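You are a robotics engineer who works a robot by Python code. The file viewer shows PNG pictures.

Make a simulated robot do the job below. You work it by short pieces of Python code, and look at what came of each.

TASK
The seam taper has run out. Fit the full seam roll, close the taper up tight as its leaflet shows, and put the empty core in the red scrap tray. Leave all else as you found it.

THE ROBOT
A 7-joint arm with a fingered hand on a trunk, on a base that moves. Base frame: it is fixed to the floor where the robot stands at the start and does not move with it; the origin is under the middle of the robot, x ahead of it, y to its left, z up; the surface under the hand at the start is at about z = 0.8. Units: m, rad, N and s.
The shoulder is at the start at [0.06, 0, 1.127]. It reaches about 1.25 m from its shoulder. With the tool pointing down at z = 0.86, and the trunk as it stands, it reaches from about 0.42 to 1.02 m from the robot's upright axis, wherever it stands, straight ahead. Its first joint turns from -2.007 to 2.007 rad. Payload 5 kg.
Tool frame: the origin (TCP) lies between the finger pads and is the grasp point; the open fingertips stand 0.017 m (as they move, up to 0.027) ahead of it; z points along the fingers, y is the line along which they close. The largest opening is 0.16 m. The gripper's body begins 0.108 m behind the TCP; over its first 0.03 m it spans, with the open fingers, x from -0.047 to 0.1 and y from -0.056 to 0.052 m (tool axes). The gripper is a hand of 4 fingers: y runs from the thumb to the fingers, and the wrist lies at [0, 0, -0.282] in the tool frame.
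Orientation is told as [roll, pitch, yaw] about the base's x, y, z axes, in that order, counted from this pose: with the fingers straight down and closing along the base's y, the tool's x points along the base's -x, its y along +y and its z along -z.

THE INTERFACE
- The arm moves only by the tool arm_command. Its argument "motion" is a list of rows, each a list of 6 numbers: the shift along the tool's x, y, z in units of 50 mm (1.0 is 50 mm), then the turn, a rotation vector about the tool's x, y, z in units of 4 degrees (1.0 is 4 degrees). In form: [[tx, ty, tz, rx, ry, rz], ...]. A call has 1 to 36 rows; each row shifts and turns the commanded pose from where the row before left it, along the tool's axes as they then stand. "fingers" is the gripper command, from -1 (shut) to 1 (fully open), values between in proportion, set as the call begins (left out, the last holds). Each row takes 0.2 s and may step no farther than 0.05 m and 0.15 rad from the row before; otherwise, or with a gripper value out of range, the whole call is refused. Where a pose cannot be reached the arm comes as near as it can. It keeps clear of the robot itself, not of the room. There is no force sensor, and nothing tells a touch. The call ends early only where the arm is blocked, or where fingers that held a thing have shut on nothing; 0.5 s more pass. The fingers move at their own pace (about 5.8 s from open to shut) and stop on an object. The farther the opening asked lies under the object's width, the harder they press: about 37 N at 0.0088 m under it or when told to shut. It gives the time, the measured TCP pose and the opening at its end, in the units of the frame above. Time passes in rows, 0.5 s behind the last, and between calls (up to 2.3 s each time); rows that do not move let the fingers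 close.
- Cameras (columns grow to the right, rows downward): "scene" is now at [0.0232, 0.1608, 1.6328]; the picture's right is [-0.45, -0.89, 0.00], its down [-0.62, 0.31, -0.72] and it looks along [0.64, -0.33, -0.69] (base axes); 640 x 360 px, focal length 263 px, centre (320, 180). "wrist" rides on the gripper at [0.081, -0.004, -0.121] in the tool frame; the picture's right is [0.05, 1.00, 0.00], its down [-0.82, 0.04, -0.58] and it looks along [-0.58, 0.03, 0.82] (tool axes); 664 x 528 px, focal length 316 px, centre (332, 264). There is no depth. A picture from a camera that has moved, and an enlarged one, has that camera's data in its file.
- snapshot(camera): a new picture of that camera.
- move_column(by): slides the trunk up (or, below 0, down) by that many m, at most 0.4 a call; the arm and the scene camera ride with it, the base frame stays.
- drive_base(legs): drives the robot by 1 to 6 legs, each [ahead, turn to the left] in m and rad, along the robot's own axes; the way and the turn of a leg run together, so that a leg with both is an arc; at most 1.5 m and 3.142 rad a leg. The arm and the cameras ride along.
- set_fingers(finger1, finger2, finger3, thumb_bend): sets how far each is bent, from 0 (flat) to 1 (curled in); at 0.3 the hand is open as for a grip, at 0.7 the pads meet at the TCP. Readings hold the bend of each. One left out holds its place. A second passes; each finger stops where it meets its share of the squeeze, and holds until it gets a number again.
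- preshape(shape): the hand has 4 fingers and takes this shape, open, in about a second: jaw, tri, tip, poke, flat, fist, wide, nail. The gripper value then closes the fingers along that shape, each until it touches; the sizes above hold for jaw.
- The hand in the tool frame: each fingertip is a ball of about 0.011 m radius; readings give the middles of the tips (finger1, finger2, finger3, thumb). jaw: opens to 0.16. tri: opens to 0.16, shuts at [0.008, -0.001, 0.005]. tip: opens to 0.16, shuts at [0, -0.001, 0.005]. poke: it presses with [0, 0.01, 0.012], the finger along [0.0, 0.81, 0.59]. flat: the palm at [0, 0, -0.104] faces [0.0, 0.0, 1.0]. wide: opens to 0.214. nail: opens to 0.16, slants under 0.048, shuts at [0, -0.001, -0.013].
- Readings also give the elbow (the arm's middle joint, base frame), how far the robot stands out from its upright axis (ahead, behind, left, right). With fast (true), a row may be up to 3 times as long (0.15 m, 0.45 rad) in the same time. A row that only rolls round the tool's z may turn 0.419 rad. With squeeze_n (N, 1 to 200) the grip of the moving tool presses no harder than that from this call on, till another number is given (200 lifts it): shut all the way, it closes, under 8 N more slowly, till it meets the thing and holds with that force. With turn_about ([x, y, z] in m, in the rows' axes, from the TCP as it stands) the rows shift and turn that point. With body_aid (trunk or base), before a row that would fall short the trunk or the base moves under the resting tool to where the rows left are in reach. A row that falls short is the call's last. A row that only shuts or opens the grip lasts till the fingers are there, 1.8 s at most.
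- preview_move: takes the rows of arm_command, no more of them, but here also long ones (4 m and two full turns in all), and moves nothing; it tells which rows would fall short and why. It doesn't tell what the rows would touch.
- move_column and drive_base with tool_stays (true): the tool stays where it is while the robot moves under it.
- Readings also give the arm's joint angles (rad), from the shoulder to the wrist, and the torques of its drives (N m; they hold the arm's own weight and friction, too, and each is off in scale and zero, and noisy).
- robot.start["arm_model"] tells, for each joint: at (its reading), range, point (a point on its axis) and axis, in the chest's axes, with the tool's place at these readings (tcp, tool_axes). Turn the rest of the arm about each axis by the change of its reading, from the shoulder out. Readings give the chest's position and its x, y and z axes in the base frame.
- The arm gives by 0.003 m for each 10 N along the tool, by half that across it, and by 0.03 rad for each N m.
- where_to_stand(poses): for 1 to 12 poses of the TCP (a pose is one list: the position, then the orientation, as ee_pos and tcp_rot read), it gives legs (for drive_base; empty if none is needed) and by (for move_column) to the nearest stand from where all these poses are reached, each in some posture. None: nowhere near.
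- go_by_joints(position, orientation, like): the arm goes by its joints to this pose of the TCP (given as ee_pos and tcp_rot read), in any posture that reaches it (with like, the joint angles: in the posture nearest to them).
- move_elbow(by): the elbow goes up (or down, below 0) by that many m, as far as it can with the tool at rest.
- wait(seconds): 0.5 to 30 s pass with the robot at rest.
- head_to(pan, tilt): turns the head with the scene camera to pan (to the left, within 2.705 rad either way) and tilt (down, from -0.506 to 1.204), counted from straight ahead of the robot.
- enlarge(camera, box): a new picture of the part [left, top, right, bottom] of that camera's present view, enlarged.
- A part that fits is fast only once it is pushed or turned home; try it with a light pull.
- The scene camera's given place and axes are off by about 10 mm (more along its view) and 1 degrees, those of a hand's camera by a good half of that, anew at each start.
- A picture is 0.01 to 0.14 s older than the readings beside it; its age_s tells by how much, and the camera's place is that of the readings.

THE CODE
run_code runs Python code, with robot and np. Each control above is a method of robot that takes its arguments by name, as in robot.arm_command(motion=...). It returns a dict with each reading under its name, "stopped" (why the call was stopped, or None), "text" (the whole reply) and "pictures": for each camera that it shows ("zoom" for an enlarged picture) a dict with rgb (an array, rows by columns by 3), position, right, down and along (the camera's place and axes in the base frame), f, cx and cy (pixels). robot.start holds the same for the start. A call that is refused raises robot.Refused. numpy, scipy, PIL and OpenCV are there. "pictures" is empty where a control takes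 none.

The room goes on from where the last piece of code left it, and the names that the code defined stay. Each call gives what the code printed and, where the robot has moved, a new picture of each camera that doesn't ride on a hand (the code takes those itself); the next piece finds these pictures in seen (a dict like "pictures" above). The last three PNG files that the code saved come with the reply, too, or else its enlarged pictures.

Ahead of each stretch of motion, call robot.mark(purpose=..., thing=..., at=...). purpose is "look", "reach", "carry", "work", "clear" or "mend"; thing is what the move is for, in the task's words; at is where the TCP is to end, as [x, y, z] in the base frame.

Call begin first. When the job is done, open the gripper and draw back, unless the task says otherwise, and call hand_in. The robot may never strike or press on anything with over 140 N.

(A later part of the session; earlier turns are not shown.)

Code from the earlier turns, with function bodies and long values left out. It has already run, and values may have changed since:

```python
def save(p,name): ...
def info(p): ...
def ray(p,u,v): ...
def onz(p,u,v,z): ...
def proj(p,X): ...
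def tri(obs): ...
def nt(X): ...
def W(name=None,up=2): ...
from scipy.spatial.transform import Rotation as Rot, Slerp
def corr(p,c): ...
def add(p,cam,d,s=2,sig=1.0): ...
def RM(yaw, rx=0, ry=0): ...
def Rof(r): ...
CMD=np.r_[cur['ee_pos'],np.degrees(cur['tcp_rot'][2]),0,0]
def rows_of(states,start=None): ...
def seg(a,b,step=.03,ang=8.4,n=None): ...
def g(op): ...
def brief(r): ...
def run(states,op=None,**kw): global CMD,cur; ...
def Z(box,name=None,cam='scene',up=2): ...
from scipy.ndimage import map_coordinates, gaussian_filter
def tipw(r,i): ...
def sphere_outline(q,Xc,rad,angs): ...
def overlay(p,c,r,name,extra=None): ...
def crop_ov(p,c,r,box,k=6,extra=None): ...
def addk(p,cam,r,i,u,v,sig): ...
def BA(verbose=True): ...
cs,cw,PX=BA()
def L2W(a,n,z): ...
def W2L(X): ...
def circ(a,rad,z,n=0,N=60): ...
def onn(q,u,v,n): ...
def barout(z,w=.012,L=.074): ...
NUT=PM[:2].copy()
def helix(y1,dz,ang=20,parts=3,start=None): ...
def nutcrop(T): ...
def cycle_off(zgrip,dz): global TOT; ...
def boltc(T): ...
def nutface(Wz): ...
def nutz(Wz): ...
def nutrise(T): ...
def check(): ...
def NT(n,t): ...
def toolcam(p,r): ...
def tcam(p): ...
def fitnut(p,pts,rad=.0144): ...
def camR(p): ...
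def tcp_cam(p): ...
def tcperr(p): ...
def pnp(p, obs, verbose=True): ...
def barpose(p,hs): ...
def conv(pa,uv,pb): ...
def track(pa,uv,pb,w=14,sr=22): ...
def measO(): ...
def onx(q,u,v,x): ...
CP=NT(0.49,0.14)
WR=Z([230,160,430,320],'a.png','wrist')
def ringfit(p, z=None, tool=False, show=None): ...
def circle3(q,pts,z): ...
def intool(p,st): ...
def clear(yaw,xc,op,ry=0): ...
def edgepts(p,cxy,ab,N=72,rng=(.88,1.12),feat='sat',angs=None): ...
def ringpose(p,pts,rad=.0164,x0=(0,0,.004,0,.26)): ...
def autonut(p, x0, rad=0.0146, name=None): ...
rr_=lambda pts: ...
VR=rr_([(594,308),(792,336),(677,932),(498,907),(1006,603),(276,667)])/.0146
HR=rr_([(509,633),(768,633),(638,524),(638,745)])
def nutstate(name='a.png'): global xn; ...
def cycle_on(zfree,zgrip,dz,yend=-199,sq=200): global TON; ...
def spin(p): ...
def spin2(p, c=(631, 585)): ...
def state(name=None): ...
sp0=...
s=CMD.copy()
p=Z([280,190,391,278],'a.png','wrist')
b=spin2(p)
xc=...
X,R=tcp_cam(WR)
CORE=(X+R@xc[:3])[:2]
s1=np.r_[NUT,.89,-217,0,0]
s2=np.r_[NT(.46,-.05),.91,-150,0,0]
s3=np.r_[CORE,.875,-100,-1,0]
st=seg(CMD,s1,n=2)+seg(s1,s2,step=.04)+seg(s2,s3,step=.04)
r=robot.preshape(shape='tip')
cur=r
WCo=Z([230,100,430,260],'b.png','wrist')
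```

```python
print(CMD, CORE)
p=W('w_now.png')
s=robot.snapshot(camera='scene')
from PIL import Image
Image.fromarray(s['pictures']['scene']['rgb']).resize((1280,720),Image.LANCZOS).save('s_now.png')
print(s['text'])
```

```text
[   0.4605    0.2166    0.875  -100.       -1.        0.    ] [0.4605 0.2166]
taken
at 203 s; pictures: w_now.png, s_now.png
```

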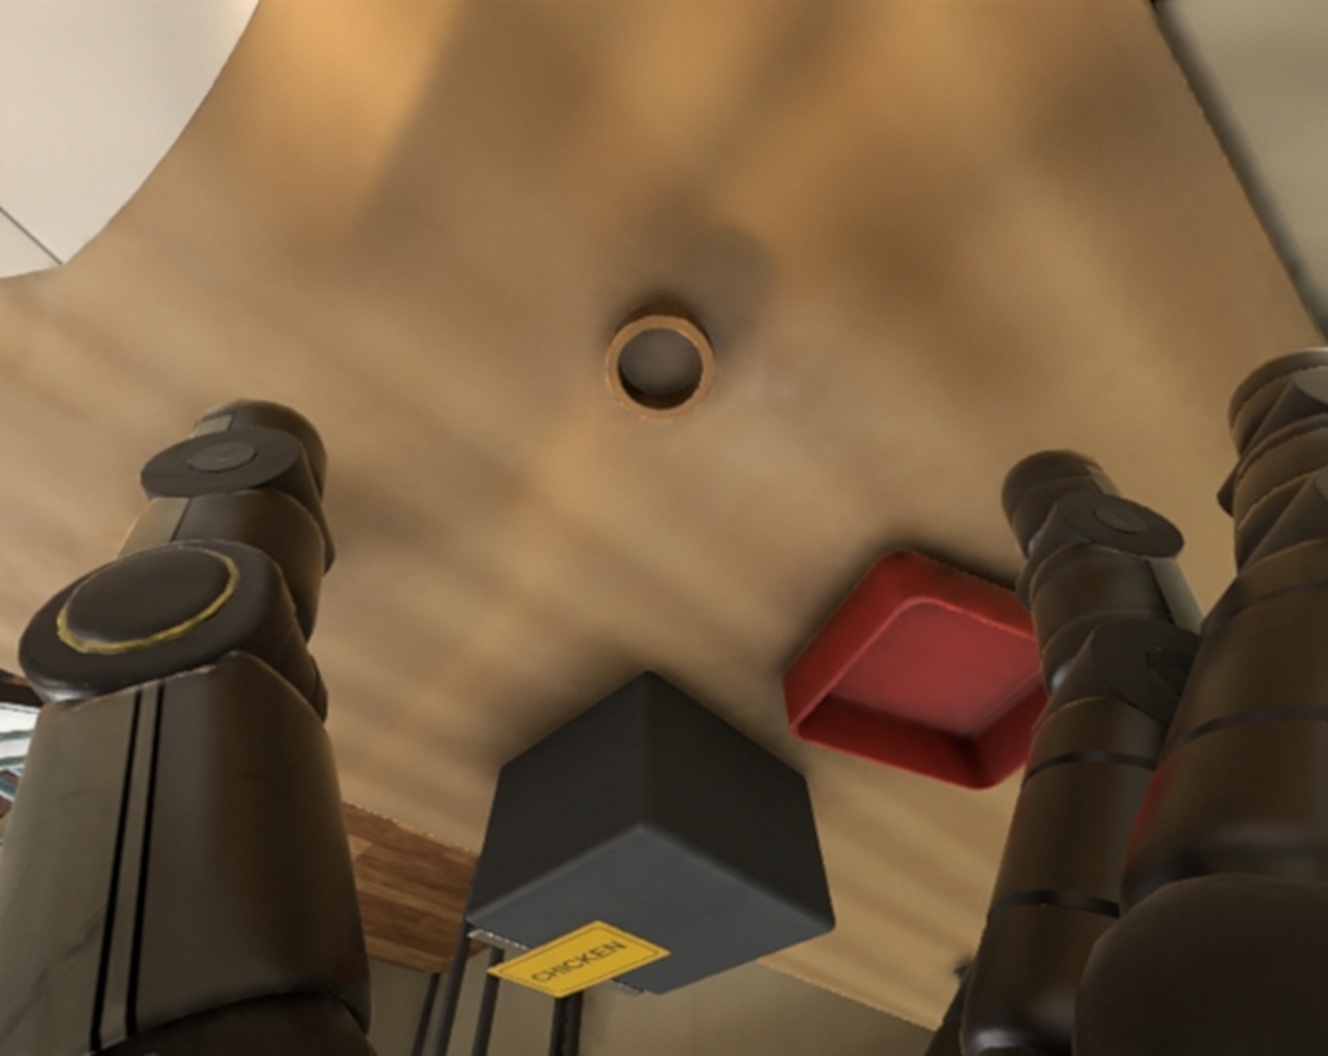

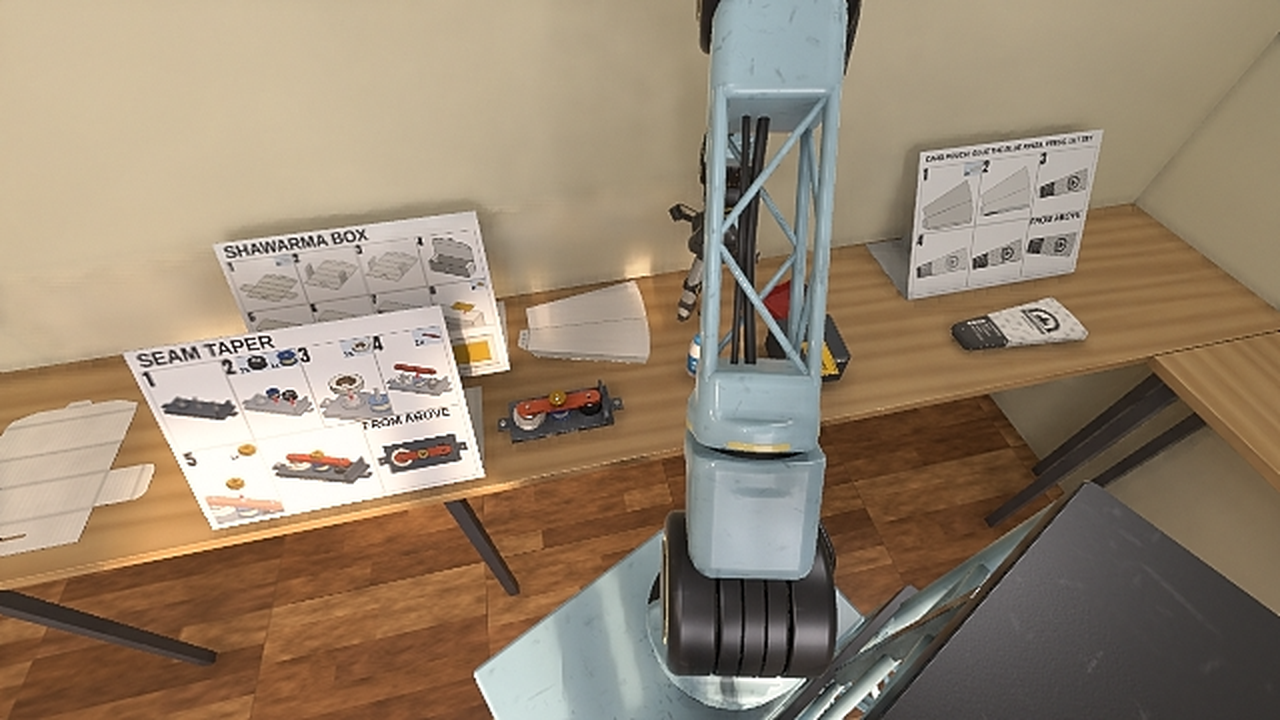

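```python
q=corr(p,cw)
c=onz(q,660/2,365/2,0.8142); print('core',c,nt(c))
for uv in [(897,550),(783,680),(792,737),(985,790),(910,598),(972,737)]:
    X=onz(q,uv[0]/2,uv[1]/2,0.832);Y=onz(q,uv[0]/2,uv[1]/2,0.803); print(uv,nt(X),nt(Y))
print(tcperr(p))
print({k:v for k,v in cur.items() if k not in('pictures','text')})
```

```text
core [0.4596 0.2181 0.8142] [0.49  0.138 0.814]
(897, 550) [0.499 0.234 0.832] [0.491 0.259 0.803]
(783, 680) [0.431 0.253 0.832] [0.411 0.281 0.803]
(792, 737) [0.41  0.282 0.832] [0.386 0.316 0.803]
(985, 790) [0.441 0.379 0.832] [0.424 0.429 0.803]
(910, 598) [0.489 0.255 0.832] [0.48  0.283 0.803]
(972, 737) [0.459 0.34  0.832] [0.445 0.383 0.803]
   cam-tcp [0.4599 0.2141 0.8783] err mm [-0.6 -2.4  3.3] rot err deg (tool axes) [0.04 0.1  0.14]
[0.4599 0.2141 0.8783]
{'stopped': None, 'time': 203.3, 'ee_pos': [0.4597, 0.216, 0.8768], 'tcp_rot': [0.015, -0.002, -1.746], 'opening': 0.1597, 'shape': 'tip', 'bend': [0.09, 0.3, 0.1, 0.3], 'fingertips': [[0.0296, 0.1165, -0.0085], [0.0, 0.0895, 0.0074], [-0.0296, 0.1159, -0.0079], [-0.0003, -0.0896, 0.0063]], 'joint angles': [0.663, 0.646, -0.077, 1.85, 0.059, 0.635, 0.548], 'joint torques': [-2.22, -40.45, 0.11, -14.36, -0.19, -0.33, 0.14], 'elbow': [0.1637, 0.1071, 1.5009], 'trunk travel left (down, up)': [-0.482, 0.508], 'robot x, y, heading': [-0.1594, -0.103, 1.141], 'stands out': [0.65, 0.31, 0.35, 0.57], 'chest position': [-0.1602, -0.103, 1.1269], 'chest axes': [[0.4126, 0.9109, -0.0001], [-0.9109, 0.4126, 0.0001], [0.0002, 0.0, 1.0]], 'head pan, tilt': [-0.651, 0.901]}
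at 203 s; pictures: none, as the robot has not moved
```

```python
robot.mark(purpose='reach',thing='empty core',at=[0.4605,0.2180,0.8175])
tgt=np.array([0.4605,0.2180,0.8235,-100,-1,0])
st=[CMD+(tgt-CMD)*((i+1)/18) for i in range(18)]
r=run(st,op=0.047,squeeze_n=10)
pz=Z([230,160,430,320],'w_core.png','wrist')
print(r['fingertips'])
```

```text
t 207.3 stop None pos [0.4587 0.2187 0.8239] err mm [-1.8  0.7  0.4] rot [0.013, -0.002] yaw -100.0 (-0.04) open 0.048
   tips [[0.0293, 0.1237, -0.0132], [0.0004, 0.0345, 0.0063], [-0.0294, 0.1244, -0.0146], [-0.0006, -0.0378, 0.0036]] 
   q [0.665, 0.728, -0.073, 1.85, 0.072, 0.553, 0.541] tq [-1.98, -42.33, 0.64, -13.94, -0.36, -0.33, 0.07]
[[0.0293, 0.1237, -0.0132], [0.0004, 0.0345, 0.0063], [-0.0294, 0.1244, -0.0146], [-0.0006, -0.0378, 0.0036]]
at 207 s; pictures: scene, w_core.png
```

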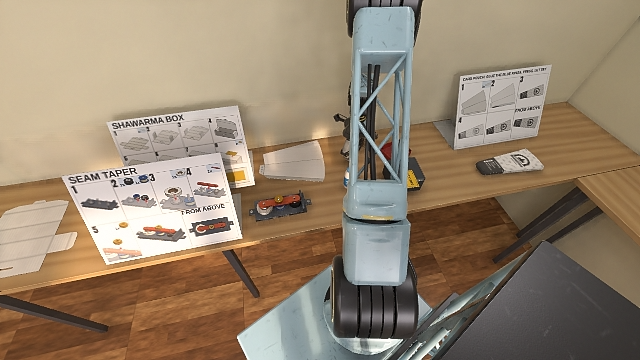

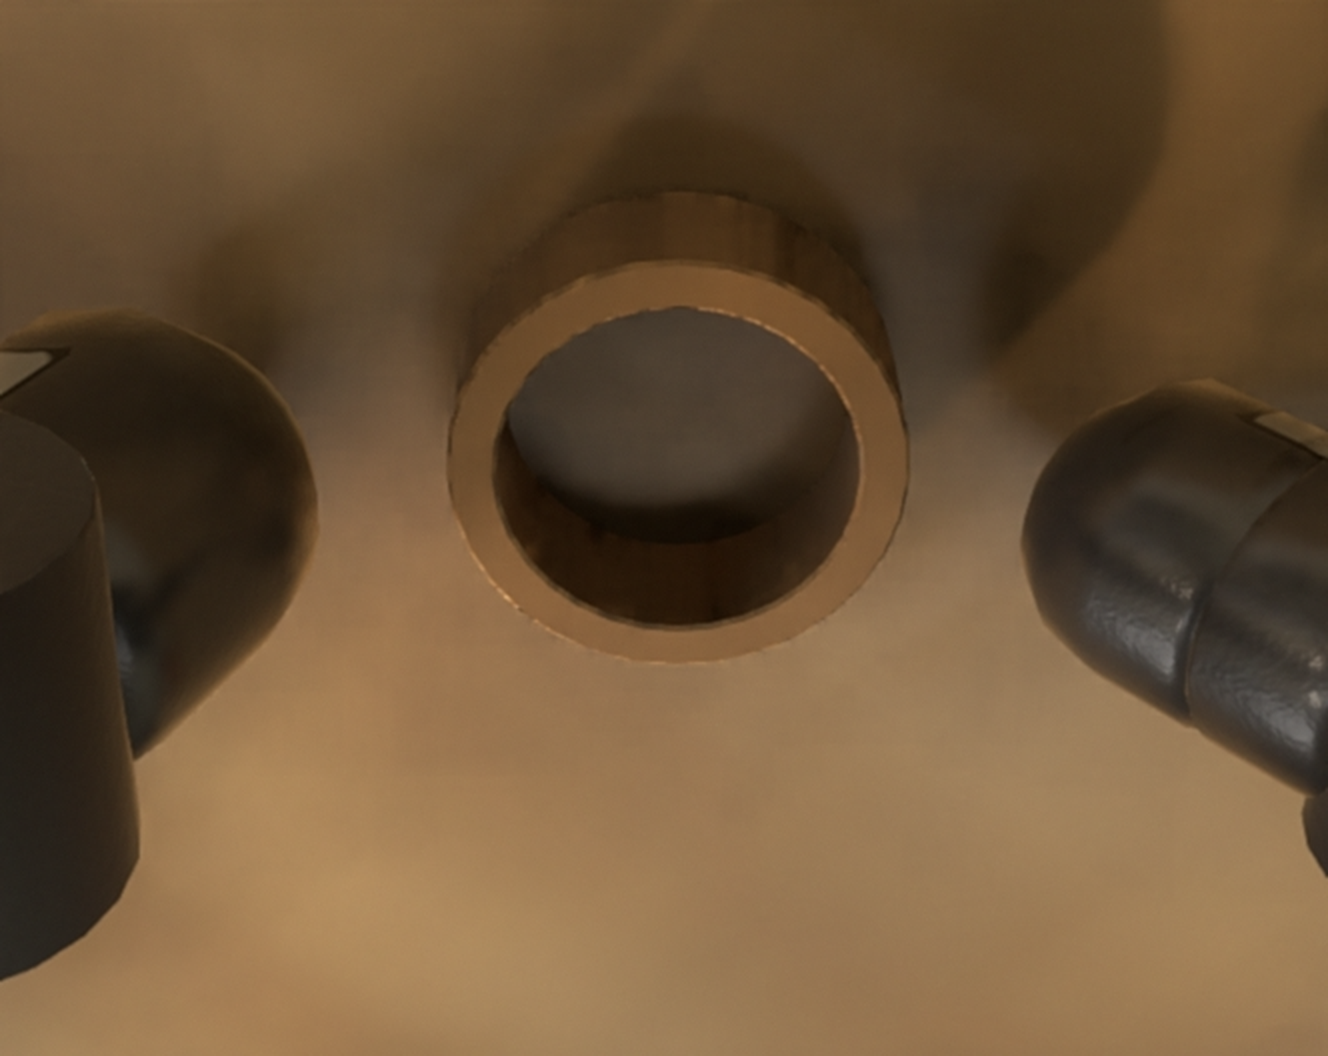

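```python
q=corr(pz,cw)
pts=np.array([(448,465),(909,460),(680,261),(680,663),(520,612),(840,600),(520,320),(840,318)])/2
print(circle3(q,pts,0.8142))
T=tcp_cam(pz); print(T)
R=RM(*CMD[3:])
for tip in (r['fingertips'][1],r['fingertips'][3]):
    X=np.array(T[0] if isinstance(T,tuple) else T)+R@np.array(tip); print(X,proj(q,X)*2)
```

```text
(array([0.4602, 0.2183]), np.float64(0.0161308382732505))
(array([0.46  , 0.2172, 0.8238]), array([[ 0.1751,  0.9844,  0.0152],
       [ 0.9845, -0.1751, -0.0048],
       [-0.002 ,  0.0158, -0.9999]]))
[0.4941 0.2116 0.8181] [1175.1949  531.912 ]
[0.4227 0.2232 0.8196] [123.5911 515.5964]
at 207 s; pictures: none, as the robot has not moved
```

```python
tgt=np.array([0.4617,0.2188,0.8180,-100,-1,0])
robot.mark(purpose='reach',thing='empty core',at=[float(v) for v in tgt[:3]])
r=run(seg(CMD,tgt,n=2))
r=run([tgt]*5,op=0.024,squeeze_n=10)
pz=Z([230,160,430,320],'w_core2.png','wrist')
```

```text
t 208.0 stop None pos [0.4599 0.2177 0.8185] err mm [-1.8 -1.1  0.5] rot [0.013, -0.002] yaw -100.0 (-0.04) open 0.0484
   tips [[0.0293, 0.1237, -0.0132], [0.0004, 0.0345, 0.0063], [-0.0294, 0.1244, -0.0146], [-0.0006, -0.0378, 0.0036]] 
   q [0.665, 0.737, -0.072, 1.847, 0.073, 0.55, 0.541] tq [-1.06, -42.27, -0.01, -13.47, -0.22, -0.51, 0.2]
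t 210.0 stop None pos [0.4599 0.2177 0.8181] err mm [-1.8 -1.1  0.1] rot [0.013, -0.002] yaw -100.0 (-0.04) open 0.0311
   tips [[0.0301, 0.1026, 0.0012], [-0.0007, 0.0221, 0.0053], [-0.0297, 0.0976, 0.0033], [0.0003, -0.0265, 0.0031]] 
   q [0.665, 0.738, -0.072, 1.847, 0.073, 0.546, 0.541] tq [-2.77, -43.56, -0.75, -12.58, -0.06, -0.35, 0.2]
at 210 s; pictures: scene, w_core2.png
```

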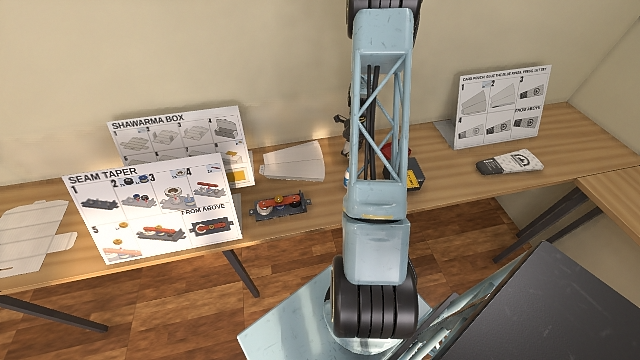

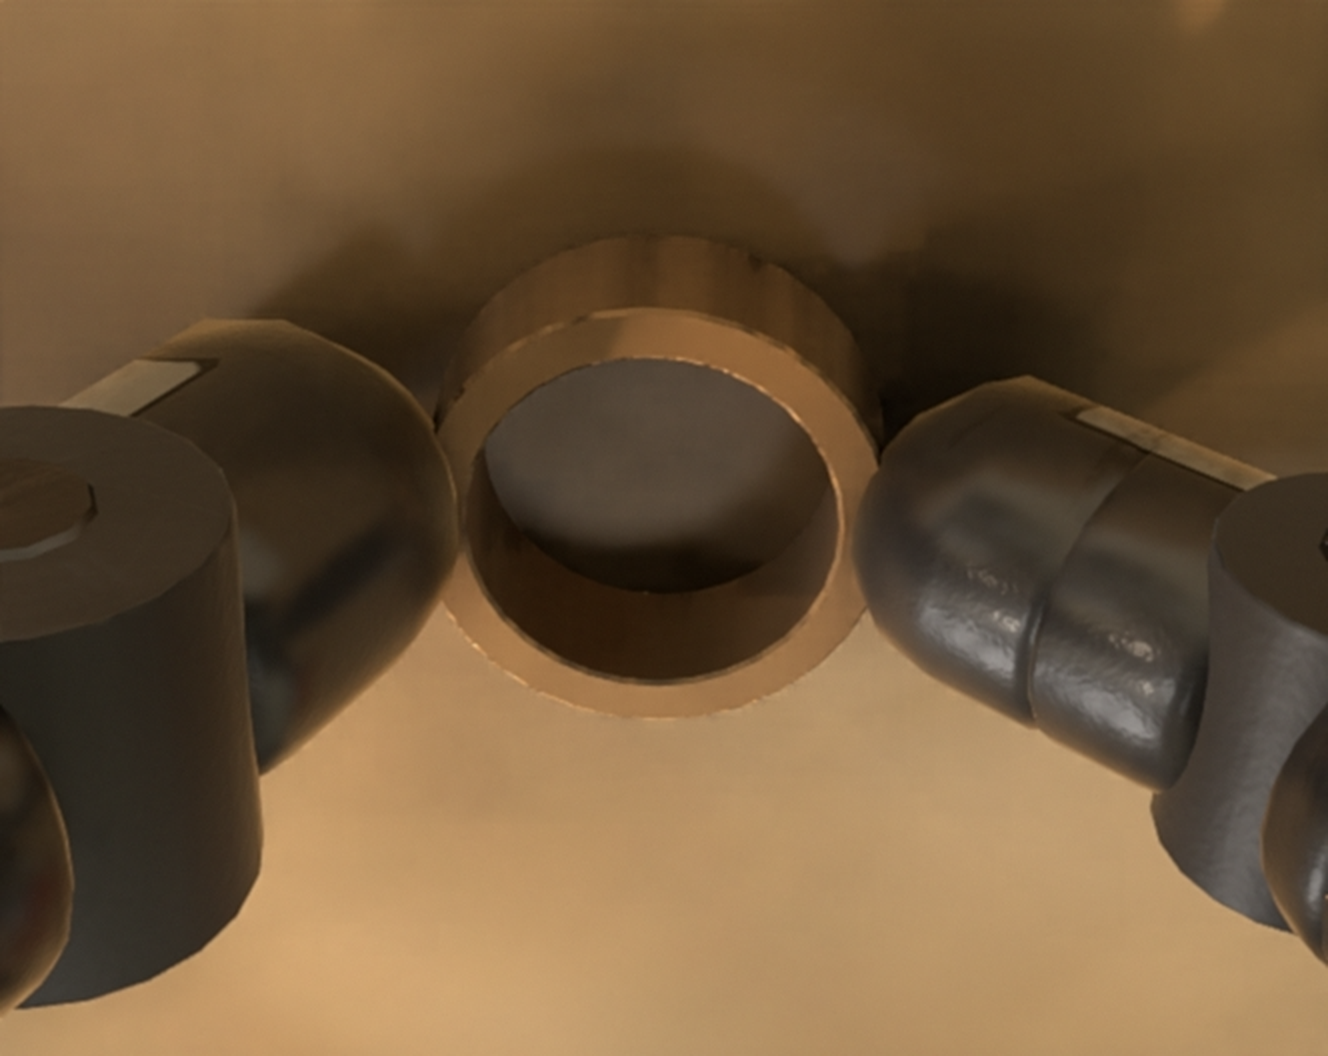

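```python
TR=NT(0.465,0.315); print(TR)
robot.mark(purpose='carry',thing='empty core',at=[float(TR[0]),float(TR[1]),0.824])
a=CMD.copy()
st=[a+np.array([0,0,dz,0,0,0]) for dz in (0.004,0.012,0.024,0.038,0.050)]
r=run(st)
pz=Z([230,160,430,320],'w_core3.png','wrist')
p=W('w_full.png')
```

```text
[0.5574 0.0688]
t 211.4 stop None pos [0.4605 0.2178 0.8682] err mm [-1.2 -1.   0.2] rot [0.015, -0.001] yaw -100.0 (-0.04) open 0.0311
   tips [[0.0306, 0.1001, 0.0031], [-0.0001, 0.0234, 0.0056], [-0.0306, 0.0958, 0.0053], [0.0003, -0.0265, 0.0031]] 
   q [0.658, 0.661, -0.084, 1.847, 0.07, 0.621, 0.541] tq [-2.37, -40.37, 0.36, -14.42, -0.19, -0.27, 0.1]
at 211 s; pictures: scene, w_core3.png, w_full.png
```

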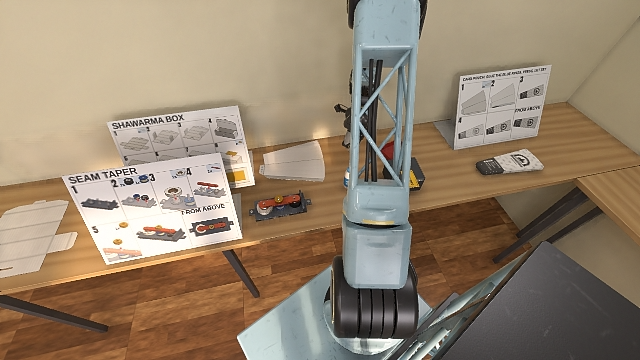

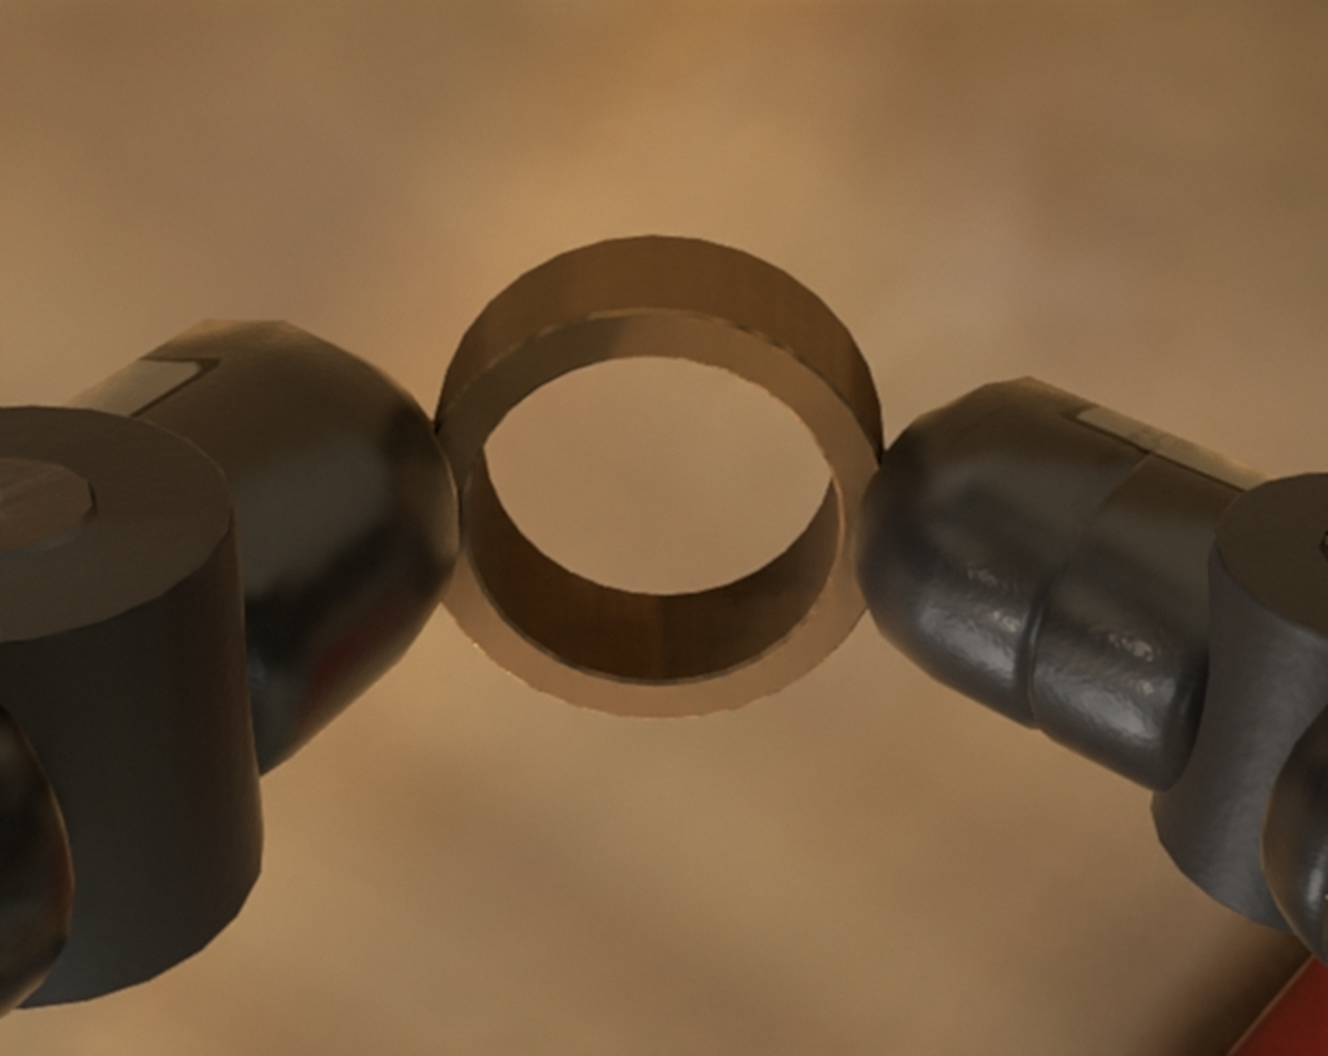

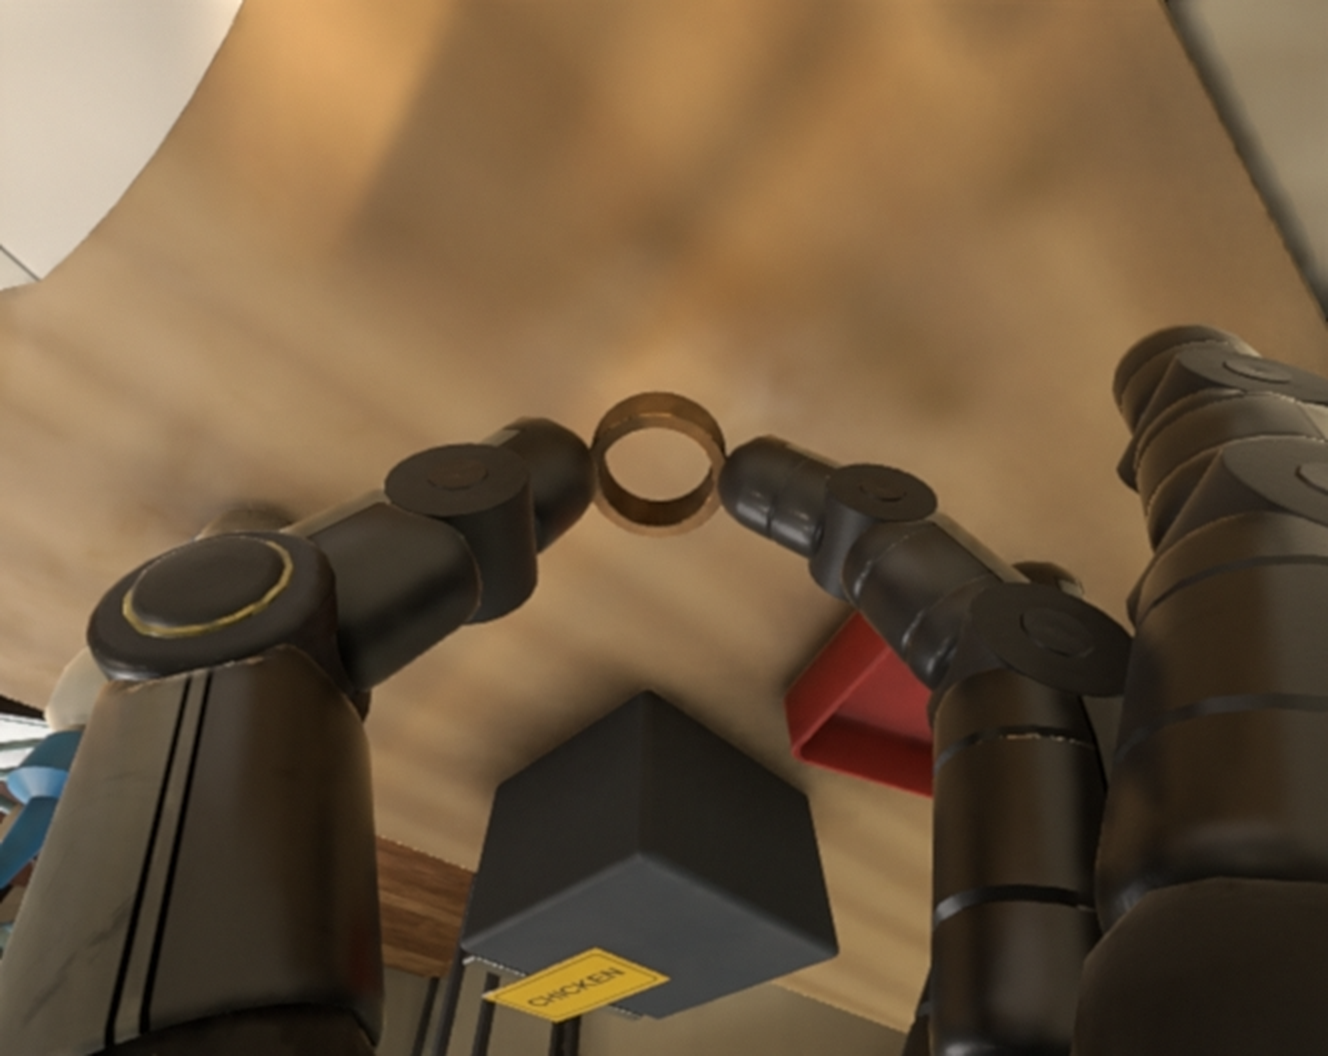

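```python
a=CMD.copy(); b=np.array([TR[0],TR[1],0.866,-122,-1,0])
N=9
st=[]
for i in range(N):
    u=(i+1)/N; s=3*u*u-2*u**3
    x=a+(b-a)*s; x[2]+=0.008*np.sin(np.pi*s); st.append(x)
pv=robot.preview_move(motion=rows_of(st)); print(pv['text'][:300])
r=run(st)
p=W('w_full.png')
```

```text
every row is in reach
fingertips at the last pose, as now bent (base frame): [[0.657, 0.04, 0.865], [0.575, 0.056, 0.862], [0.621, -0.008, 0.863], [0.533, 0.082, 0.863]]
t 213.5 stop None pos [0.5549 0.0672 0.8662] err mm [-2.5 -1.6  0.2] rot [0.016, 0.0] yaw -122.0 (0.19) open 0.031
   tips [[0.0306, 0.1001, 0.0031], [-0.0001, 0.0234, 0.0056], [-0.0306, 0.0958, 0.0053], [0.0003, -0.0265, 0.0031]] 
   q [0.845, 0.738, -0.182, 1.707, 0.173, 0.7, 0.59] tq [-2.79, -44.12, -1.37, -14.47, -0.25, -0.4, 0.02]
at 214 s; pictures: scene, w_full.png
```

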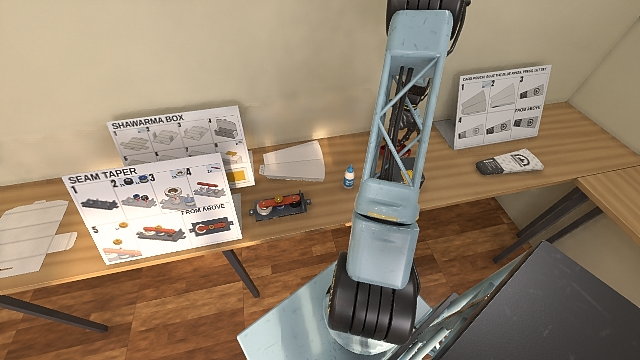

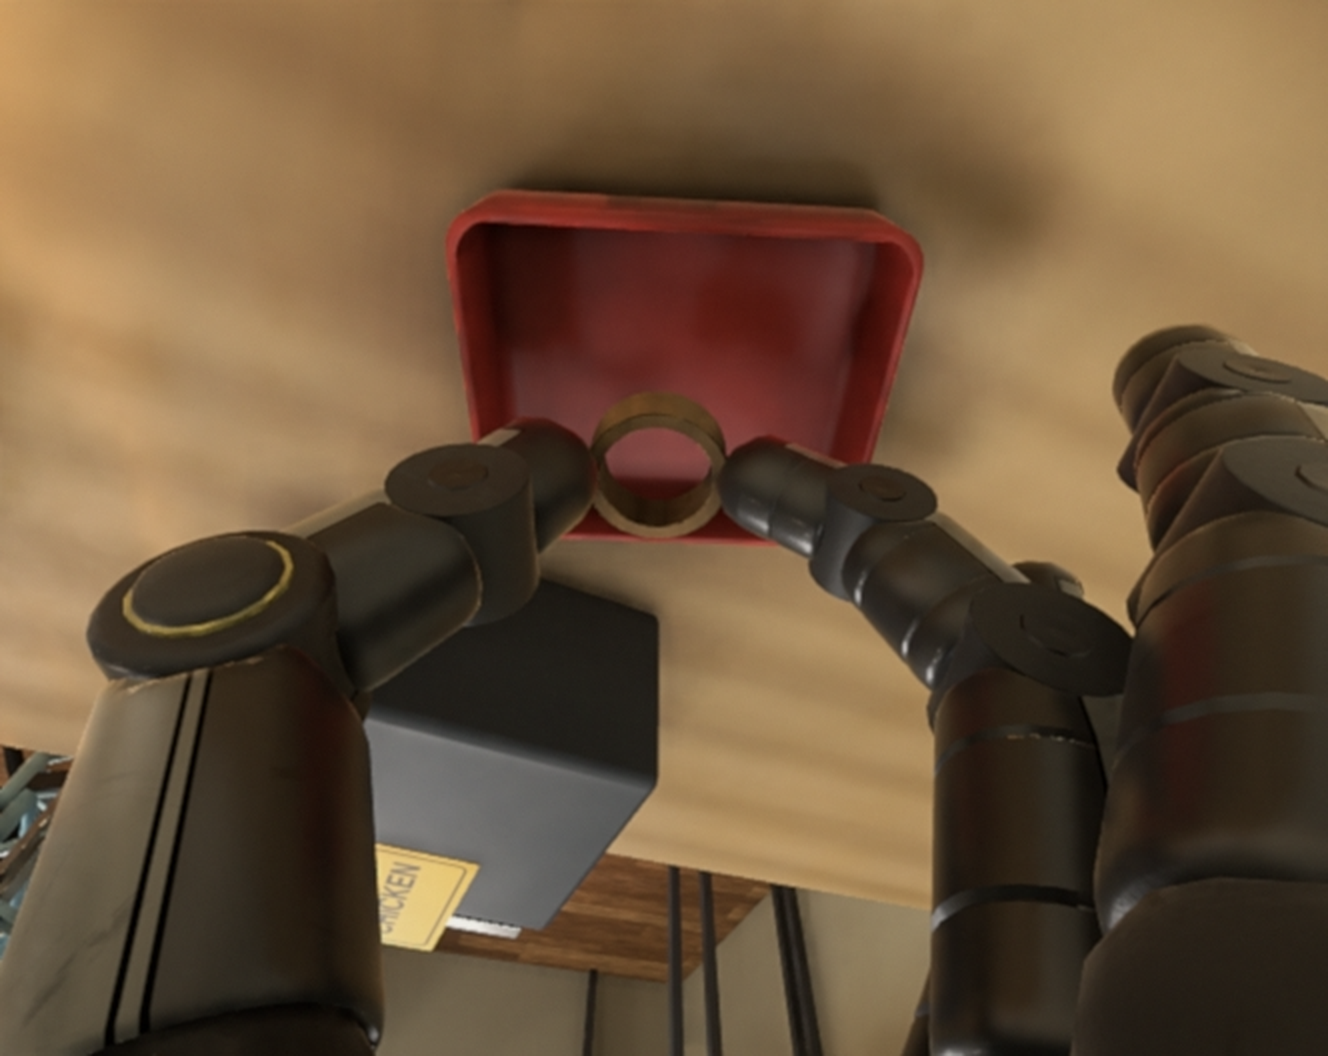

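```python
PT=p; q=corr(p,cw); T,Rt=tcp_cam(p)
for name,uv in dict(L1=(458,260),L2=(480,435),R1=(912,280),R2=(868,460),T1=(520,222),T2=(850,240),B1=(570,536),B2=(770,542),Ro=(922,280)).items():
    X=onz(q,uv[0]/2,uv[1]/2,0.832); print(name,np.round(Rt.T@(X-T),4))
# finger joints (on their camera-side faces) in tool axes
def ontool(u,v,x):
    o,d=ray(q,u,v); o=Rt.T@(o-T); d=Rt.T@d; return o+d*(x-o[0])/d[0]
for name,uv,x in [('th1',(458,475),0.014),('th1o',(385,485),0.014),('th2',(208,587),0.016),('th2o',(88,630),0.016),('f1',(882,490),0.011),('f1o',(936,497),0.011),('f2',(1055,632),0.012),('f2o',(1135,660),0.012)]:
    print(name,np.round(ontool(uv[0]/2,uv[1]/2,x),4))
for uv in [(657,783),(372,712)]:
    X=onz(q,uv[0]/2,uv[1]/2,0.875); print('printer',np.round(Rt.T@(X-T),4))
```

```text
L1 [ 0.0381 -0.049   0.0331]
L2 [-0.0062 -0.0493  0.0331]
R1 [0.0386 0.0552 0.0347]
R2 [-0.009   0.0563  0.0348]
T1 [ 0.0466 -0.0343  0.0333]
T2 [0.0465 0.0389 0.0345]
B1 [-0.0387 -0.0266  0.0335]
B2 [-0.0383  0.0334  0.0344]
Ro [0.0388 0.0575 0.0348]
th1 [ 0.014  -0.0377 -0.0203]
th1o [ 0.014  -0.0492 -0.0247]
th2 [ 0.016  -0.0612 -0.0548]
th2o [ 0.016  -0.0706 -0.0634]
f1 [ 0.011   0.042  -0.0136]
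f1o [ 0.011   0.052  -0.0152]
f2 [ 0.012   0.0563 -0.0522]
f2o [ 0.012   0.0651 -0.0571]
printer [-0.0975  0.0027 -0.0091]
printer [-0.0677 -0.0748 -0.0103]
at 214 s; pictures: none, as the robot has not moved
```

```python
R=RM(*CMD[3:]); a=CMD.copy(); b=a.copy(); b[:3]+=R@np.array([0.003,0.001,0]); b[2]=0.8245
robot.mark(purpose='carry',thing='empty core',at=[float(v) for v in b[:3]])
st=[a+(b-a)*s for s in (0.2,0.48,0.74,0.92,1.0)]
r=run(st)
p=W('w_full.png')
q=corr(p,cw); T,Rt=tcp_cam(p); print(T)
```

```text
t 215.0 stop None pos [0.5583 0.0712 0.8243] err mm [-1.6  0.4 -0.2] rot [0.014, -0.001] yaw -122.0 (-0.27) open 0.031
   tips [[0.0306, 0.1001, 0.0031], [-0.0001, 0.0234, 0.0056], [-0.0306, 0.0958, 0.0053], [0.0003, -0.0265, 0.0031]] 
   q [0.86, 0.801, -0.155, 1.696, 0.168, 0.646, 0.607] tq [-2.96, -46.0, -2.66, -13.95, -0.29, -0.26, 0.0]
[0.5599 0.07   0.8235]
at 215 s; pictures: scene, w_full.png
```

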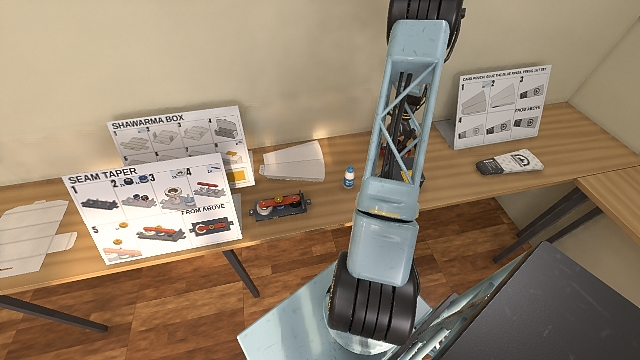

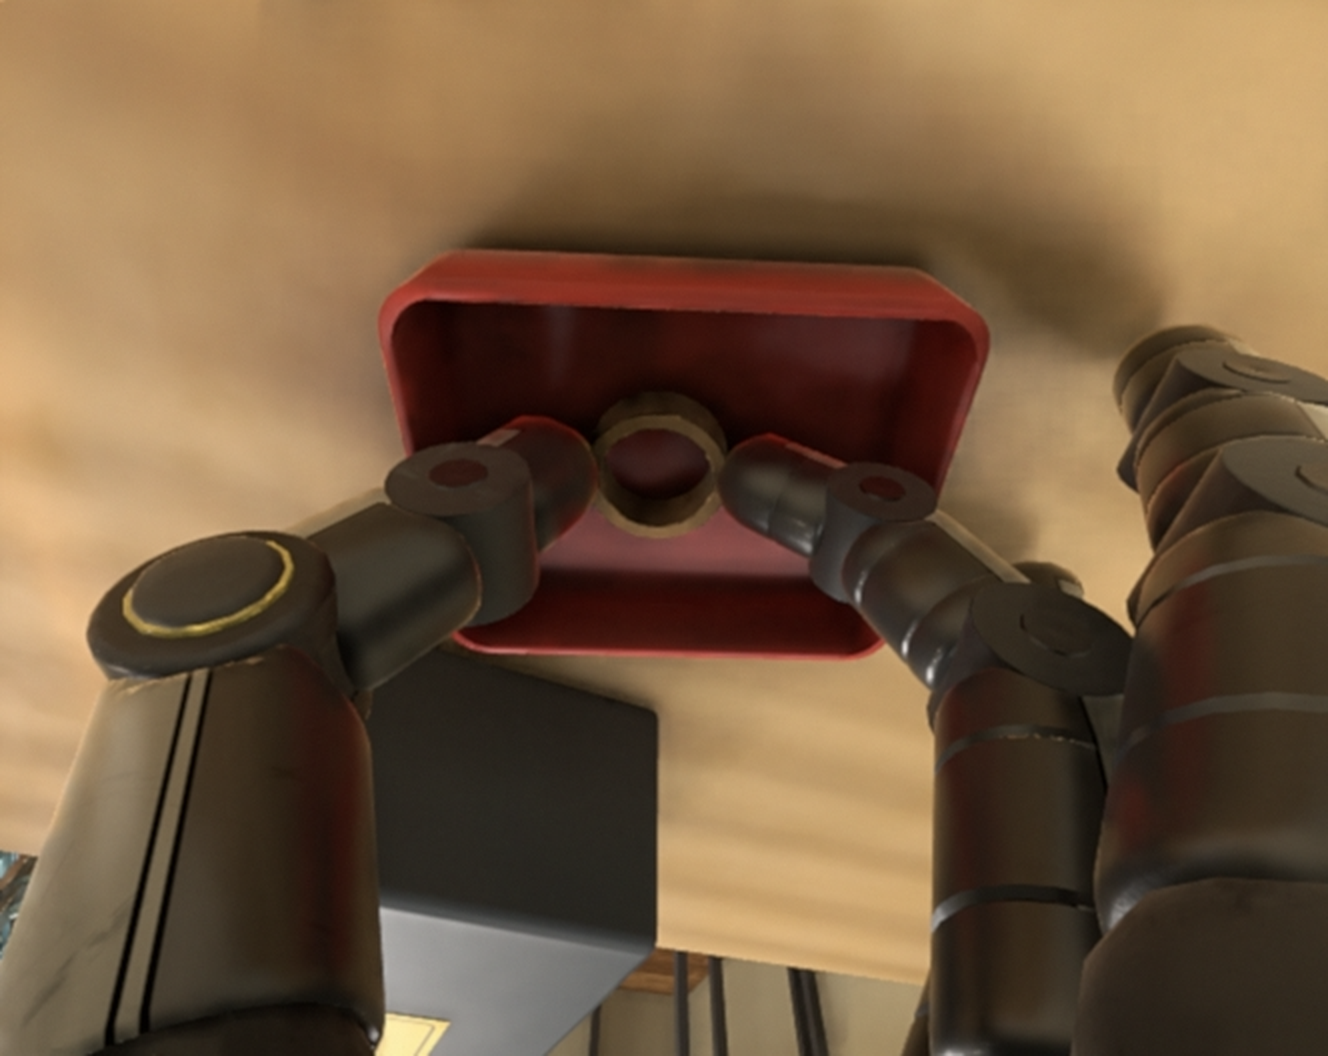

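```python
a=CMD.copy()
robot.mark(purpose='clear',thing='empty core',at=[float(a[0]),float(a[1]),0.875])
r=run([a]*3,op=0.037)
pz=Z([230,160,430,320],'w_rel.png','wrist')
if r['opening']>0.034:
    r=run([a+np.array([0,0,dz,0,0,0]) for dz in (0.006,0.018,0.034,0.0505)])
p=W('w_full.png')
```

```text
t 216.3 stop None pos [0.5584 0.0709 0.8246] err mm [-1.5  0.1  0.1] rot [0.014, -0.001] yaw -122.0 (-0.27) open 0.0371
   tips [[0.03, 0.1055, -0.0003], [-0.0003, 0.0264, 0.0058], [-0.0296, 0.1009, 0.0011], [0.0002, -0.0295, 0.0034]] 
   q [0.86, 0.801, -0.155, 1.696, 0.168, 0.646, 0.607] tq [-1.65, -44.91, -1.27, -13.01, -0.35, -0.42, 0.02]
t 217.5 stop None pos [0.5598 0.0695 0.8738] err mm [-0.1 -1.3 -1.2] rot [0.016, -0.001] yaw -122.0 (-0.27) open 0.036
   tips [[0.0311, 0.124, -0.0136], [0.0004, 0.0284, 0.0063], [-0.0298, 0.1232, -0.0141], [-0.0001, -0.0297, 0.004]] 
   q [0.85, 0.731, -0.173, 1.695, 0.159, 0.717, 0.611] tq [-2.23, -43.71, -1.81, -15.74, -0.35, -0.21, 0.2]
at 217 s; pictures: scene, w_rel.png, w_full.png
```

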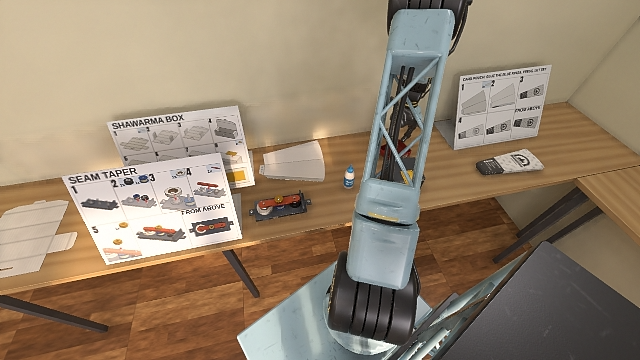

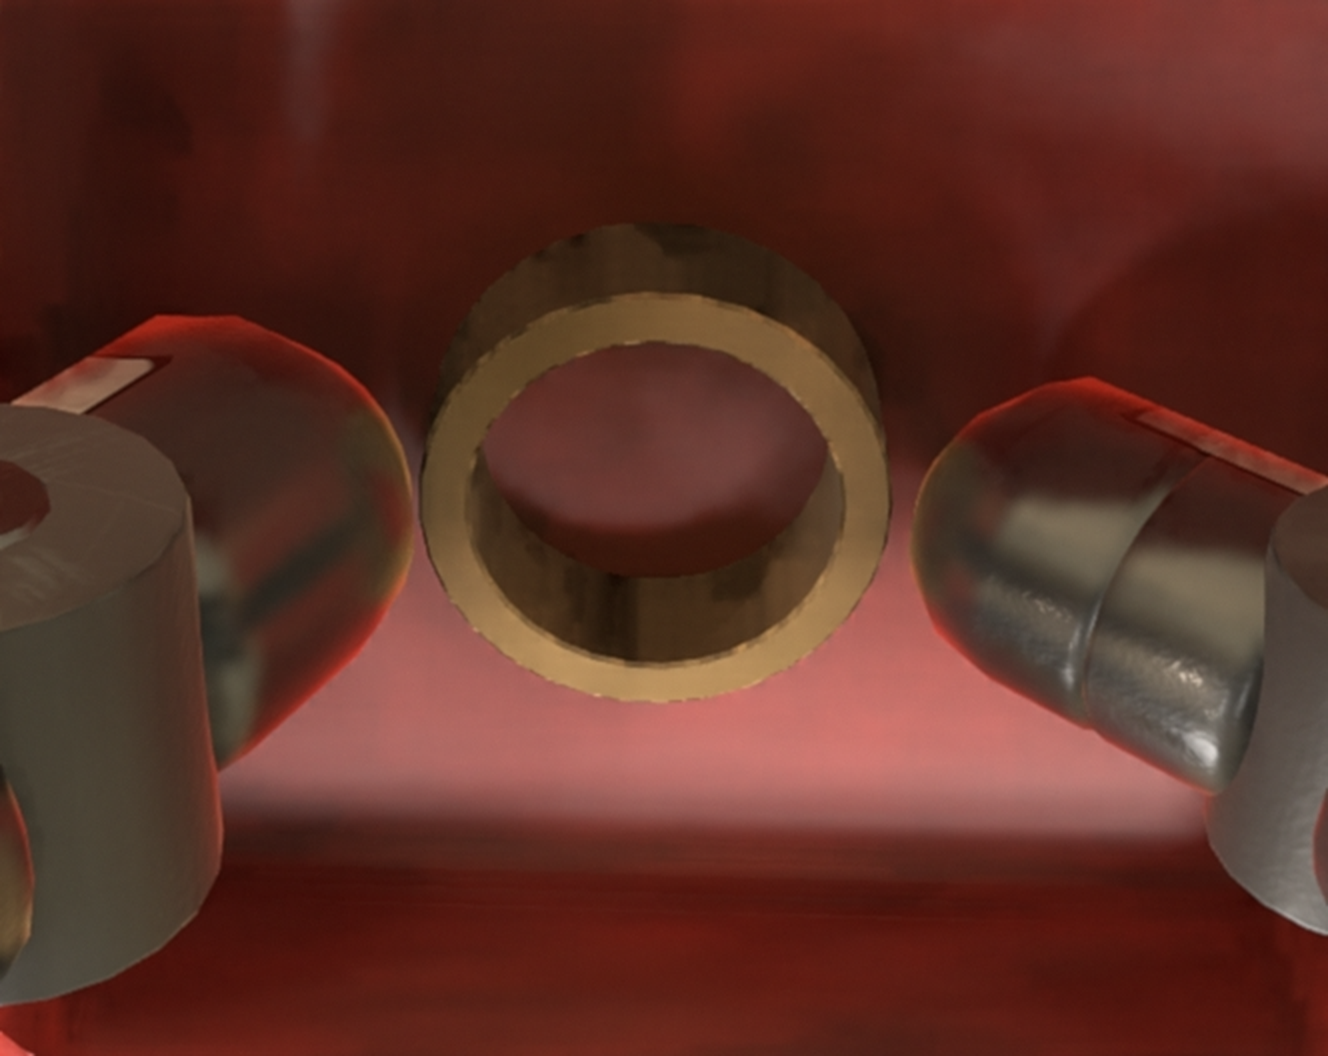

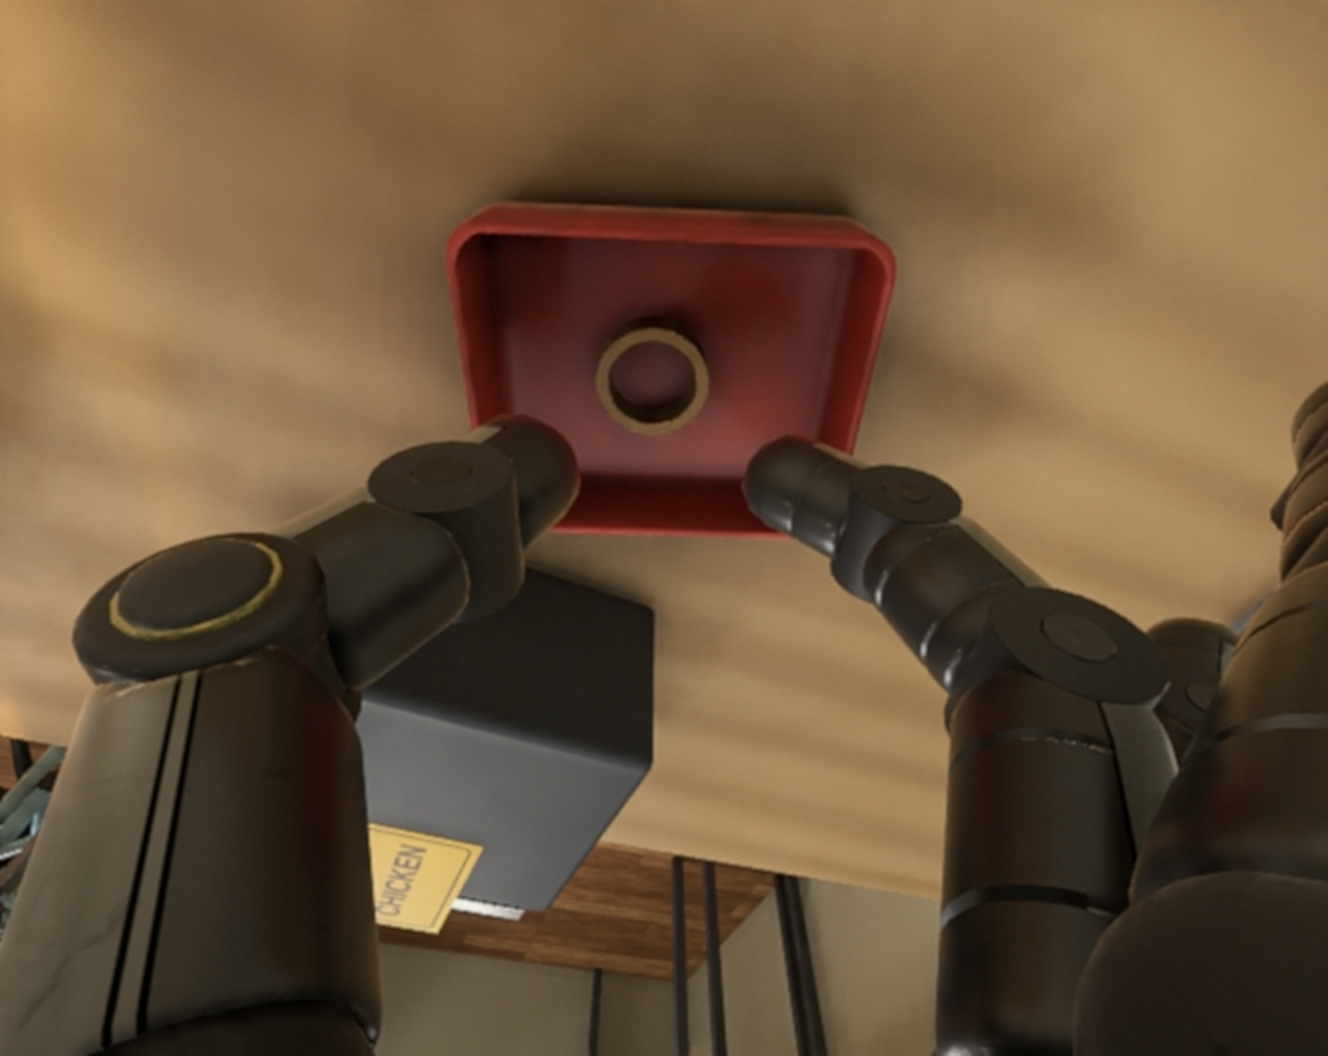

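```python
a=CMD.copy(); xy=NT(0.42,0.31); b=np.array([xy[0],xy[1],1.02,-122,-1,0])
robot.mark(purpose='clear',thing='empty core',at=[float(v) for v in b[:3]])
N=16; st=[]
for i in range(N):
    u=(i+1)/N; x=a+(b-a)*(u*u*(3-2*u))**1.5; x[2]=a[2]+(b[2]-a[2])*(1-(1-u)**1.6); st.append(x)
print(robot.preview_move(motion=rows_of(st))['text'][:60])
r=run(st,op=0.16,squeeze_n=200)
p=W('w_end.png')
zt=Z([246,180,318,228],'z_taper.png')
zl=Z([58,148,250,272],'z_leaf.png')
```

```text
every row is in reach
fingertips at the last pose, as now be
t 220.9 stop None pos [0.5192 0.0422 1.0206] err mm [-1.  -0.7  0.6] rot [0.016, -0.001] yaw -122.0 (-0.27) open 0.1599
   tips [[0.0304, 0.1232, -0.015], [0.0001, 0.0899, 0.0058], [-0.0298, 0.1237, -0.015], [0.0001, -0.0928, 0.0039]] 
   q [0.833, 0.483, -0.225, 1.759, 0.12, 0.899, 0.604] tq [-2.34, -38.18, -2.64, -17.79, -0.24, -0.21, 0.06]
at 221 s; pictures: scene, w_end.png, z_taper.png, z_leaf.png
```

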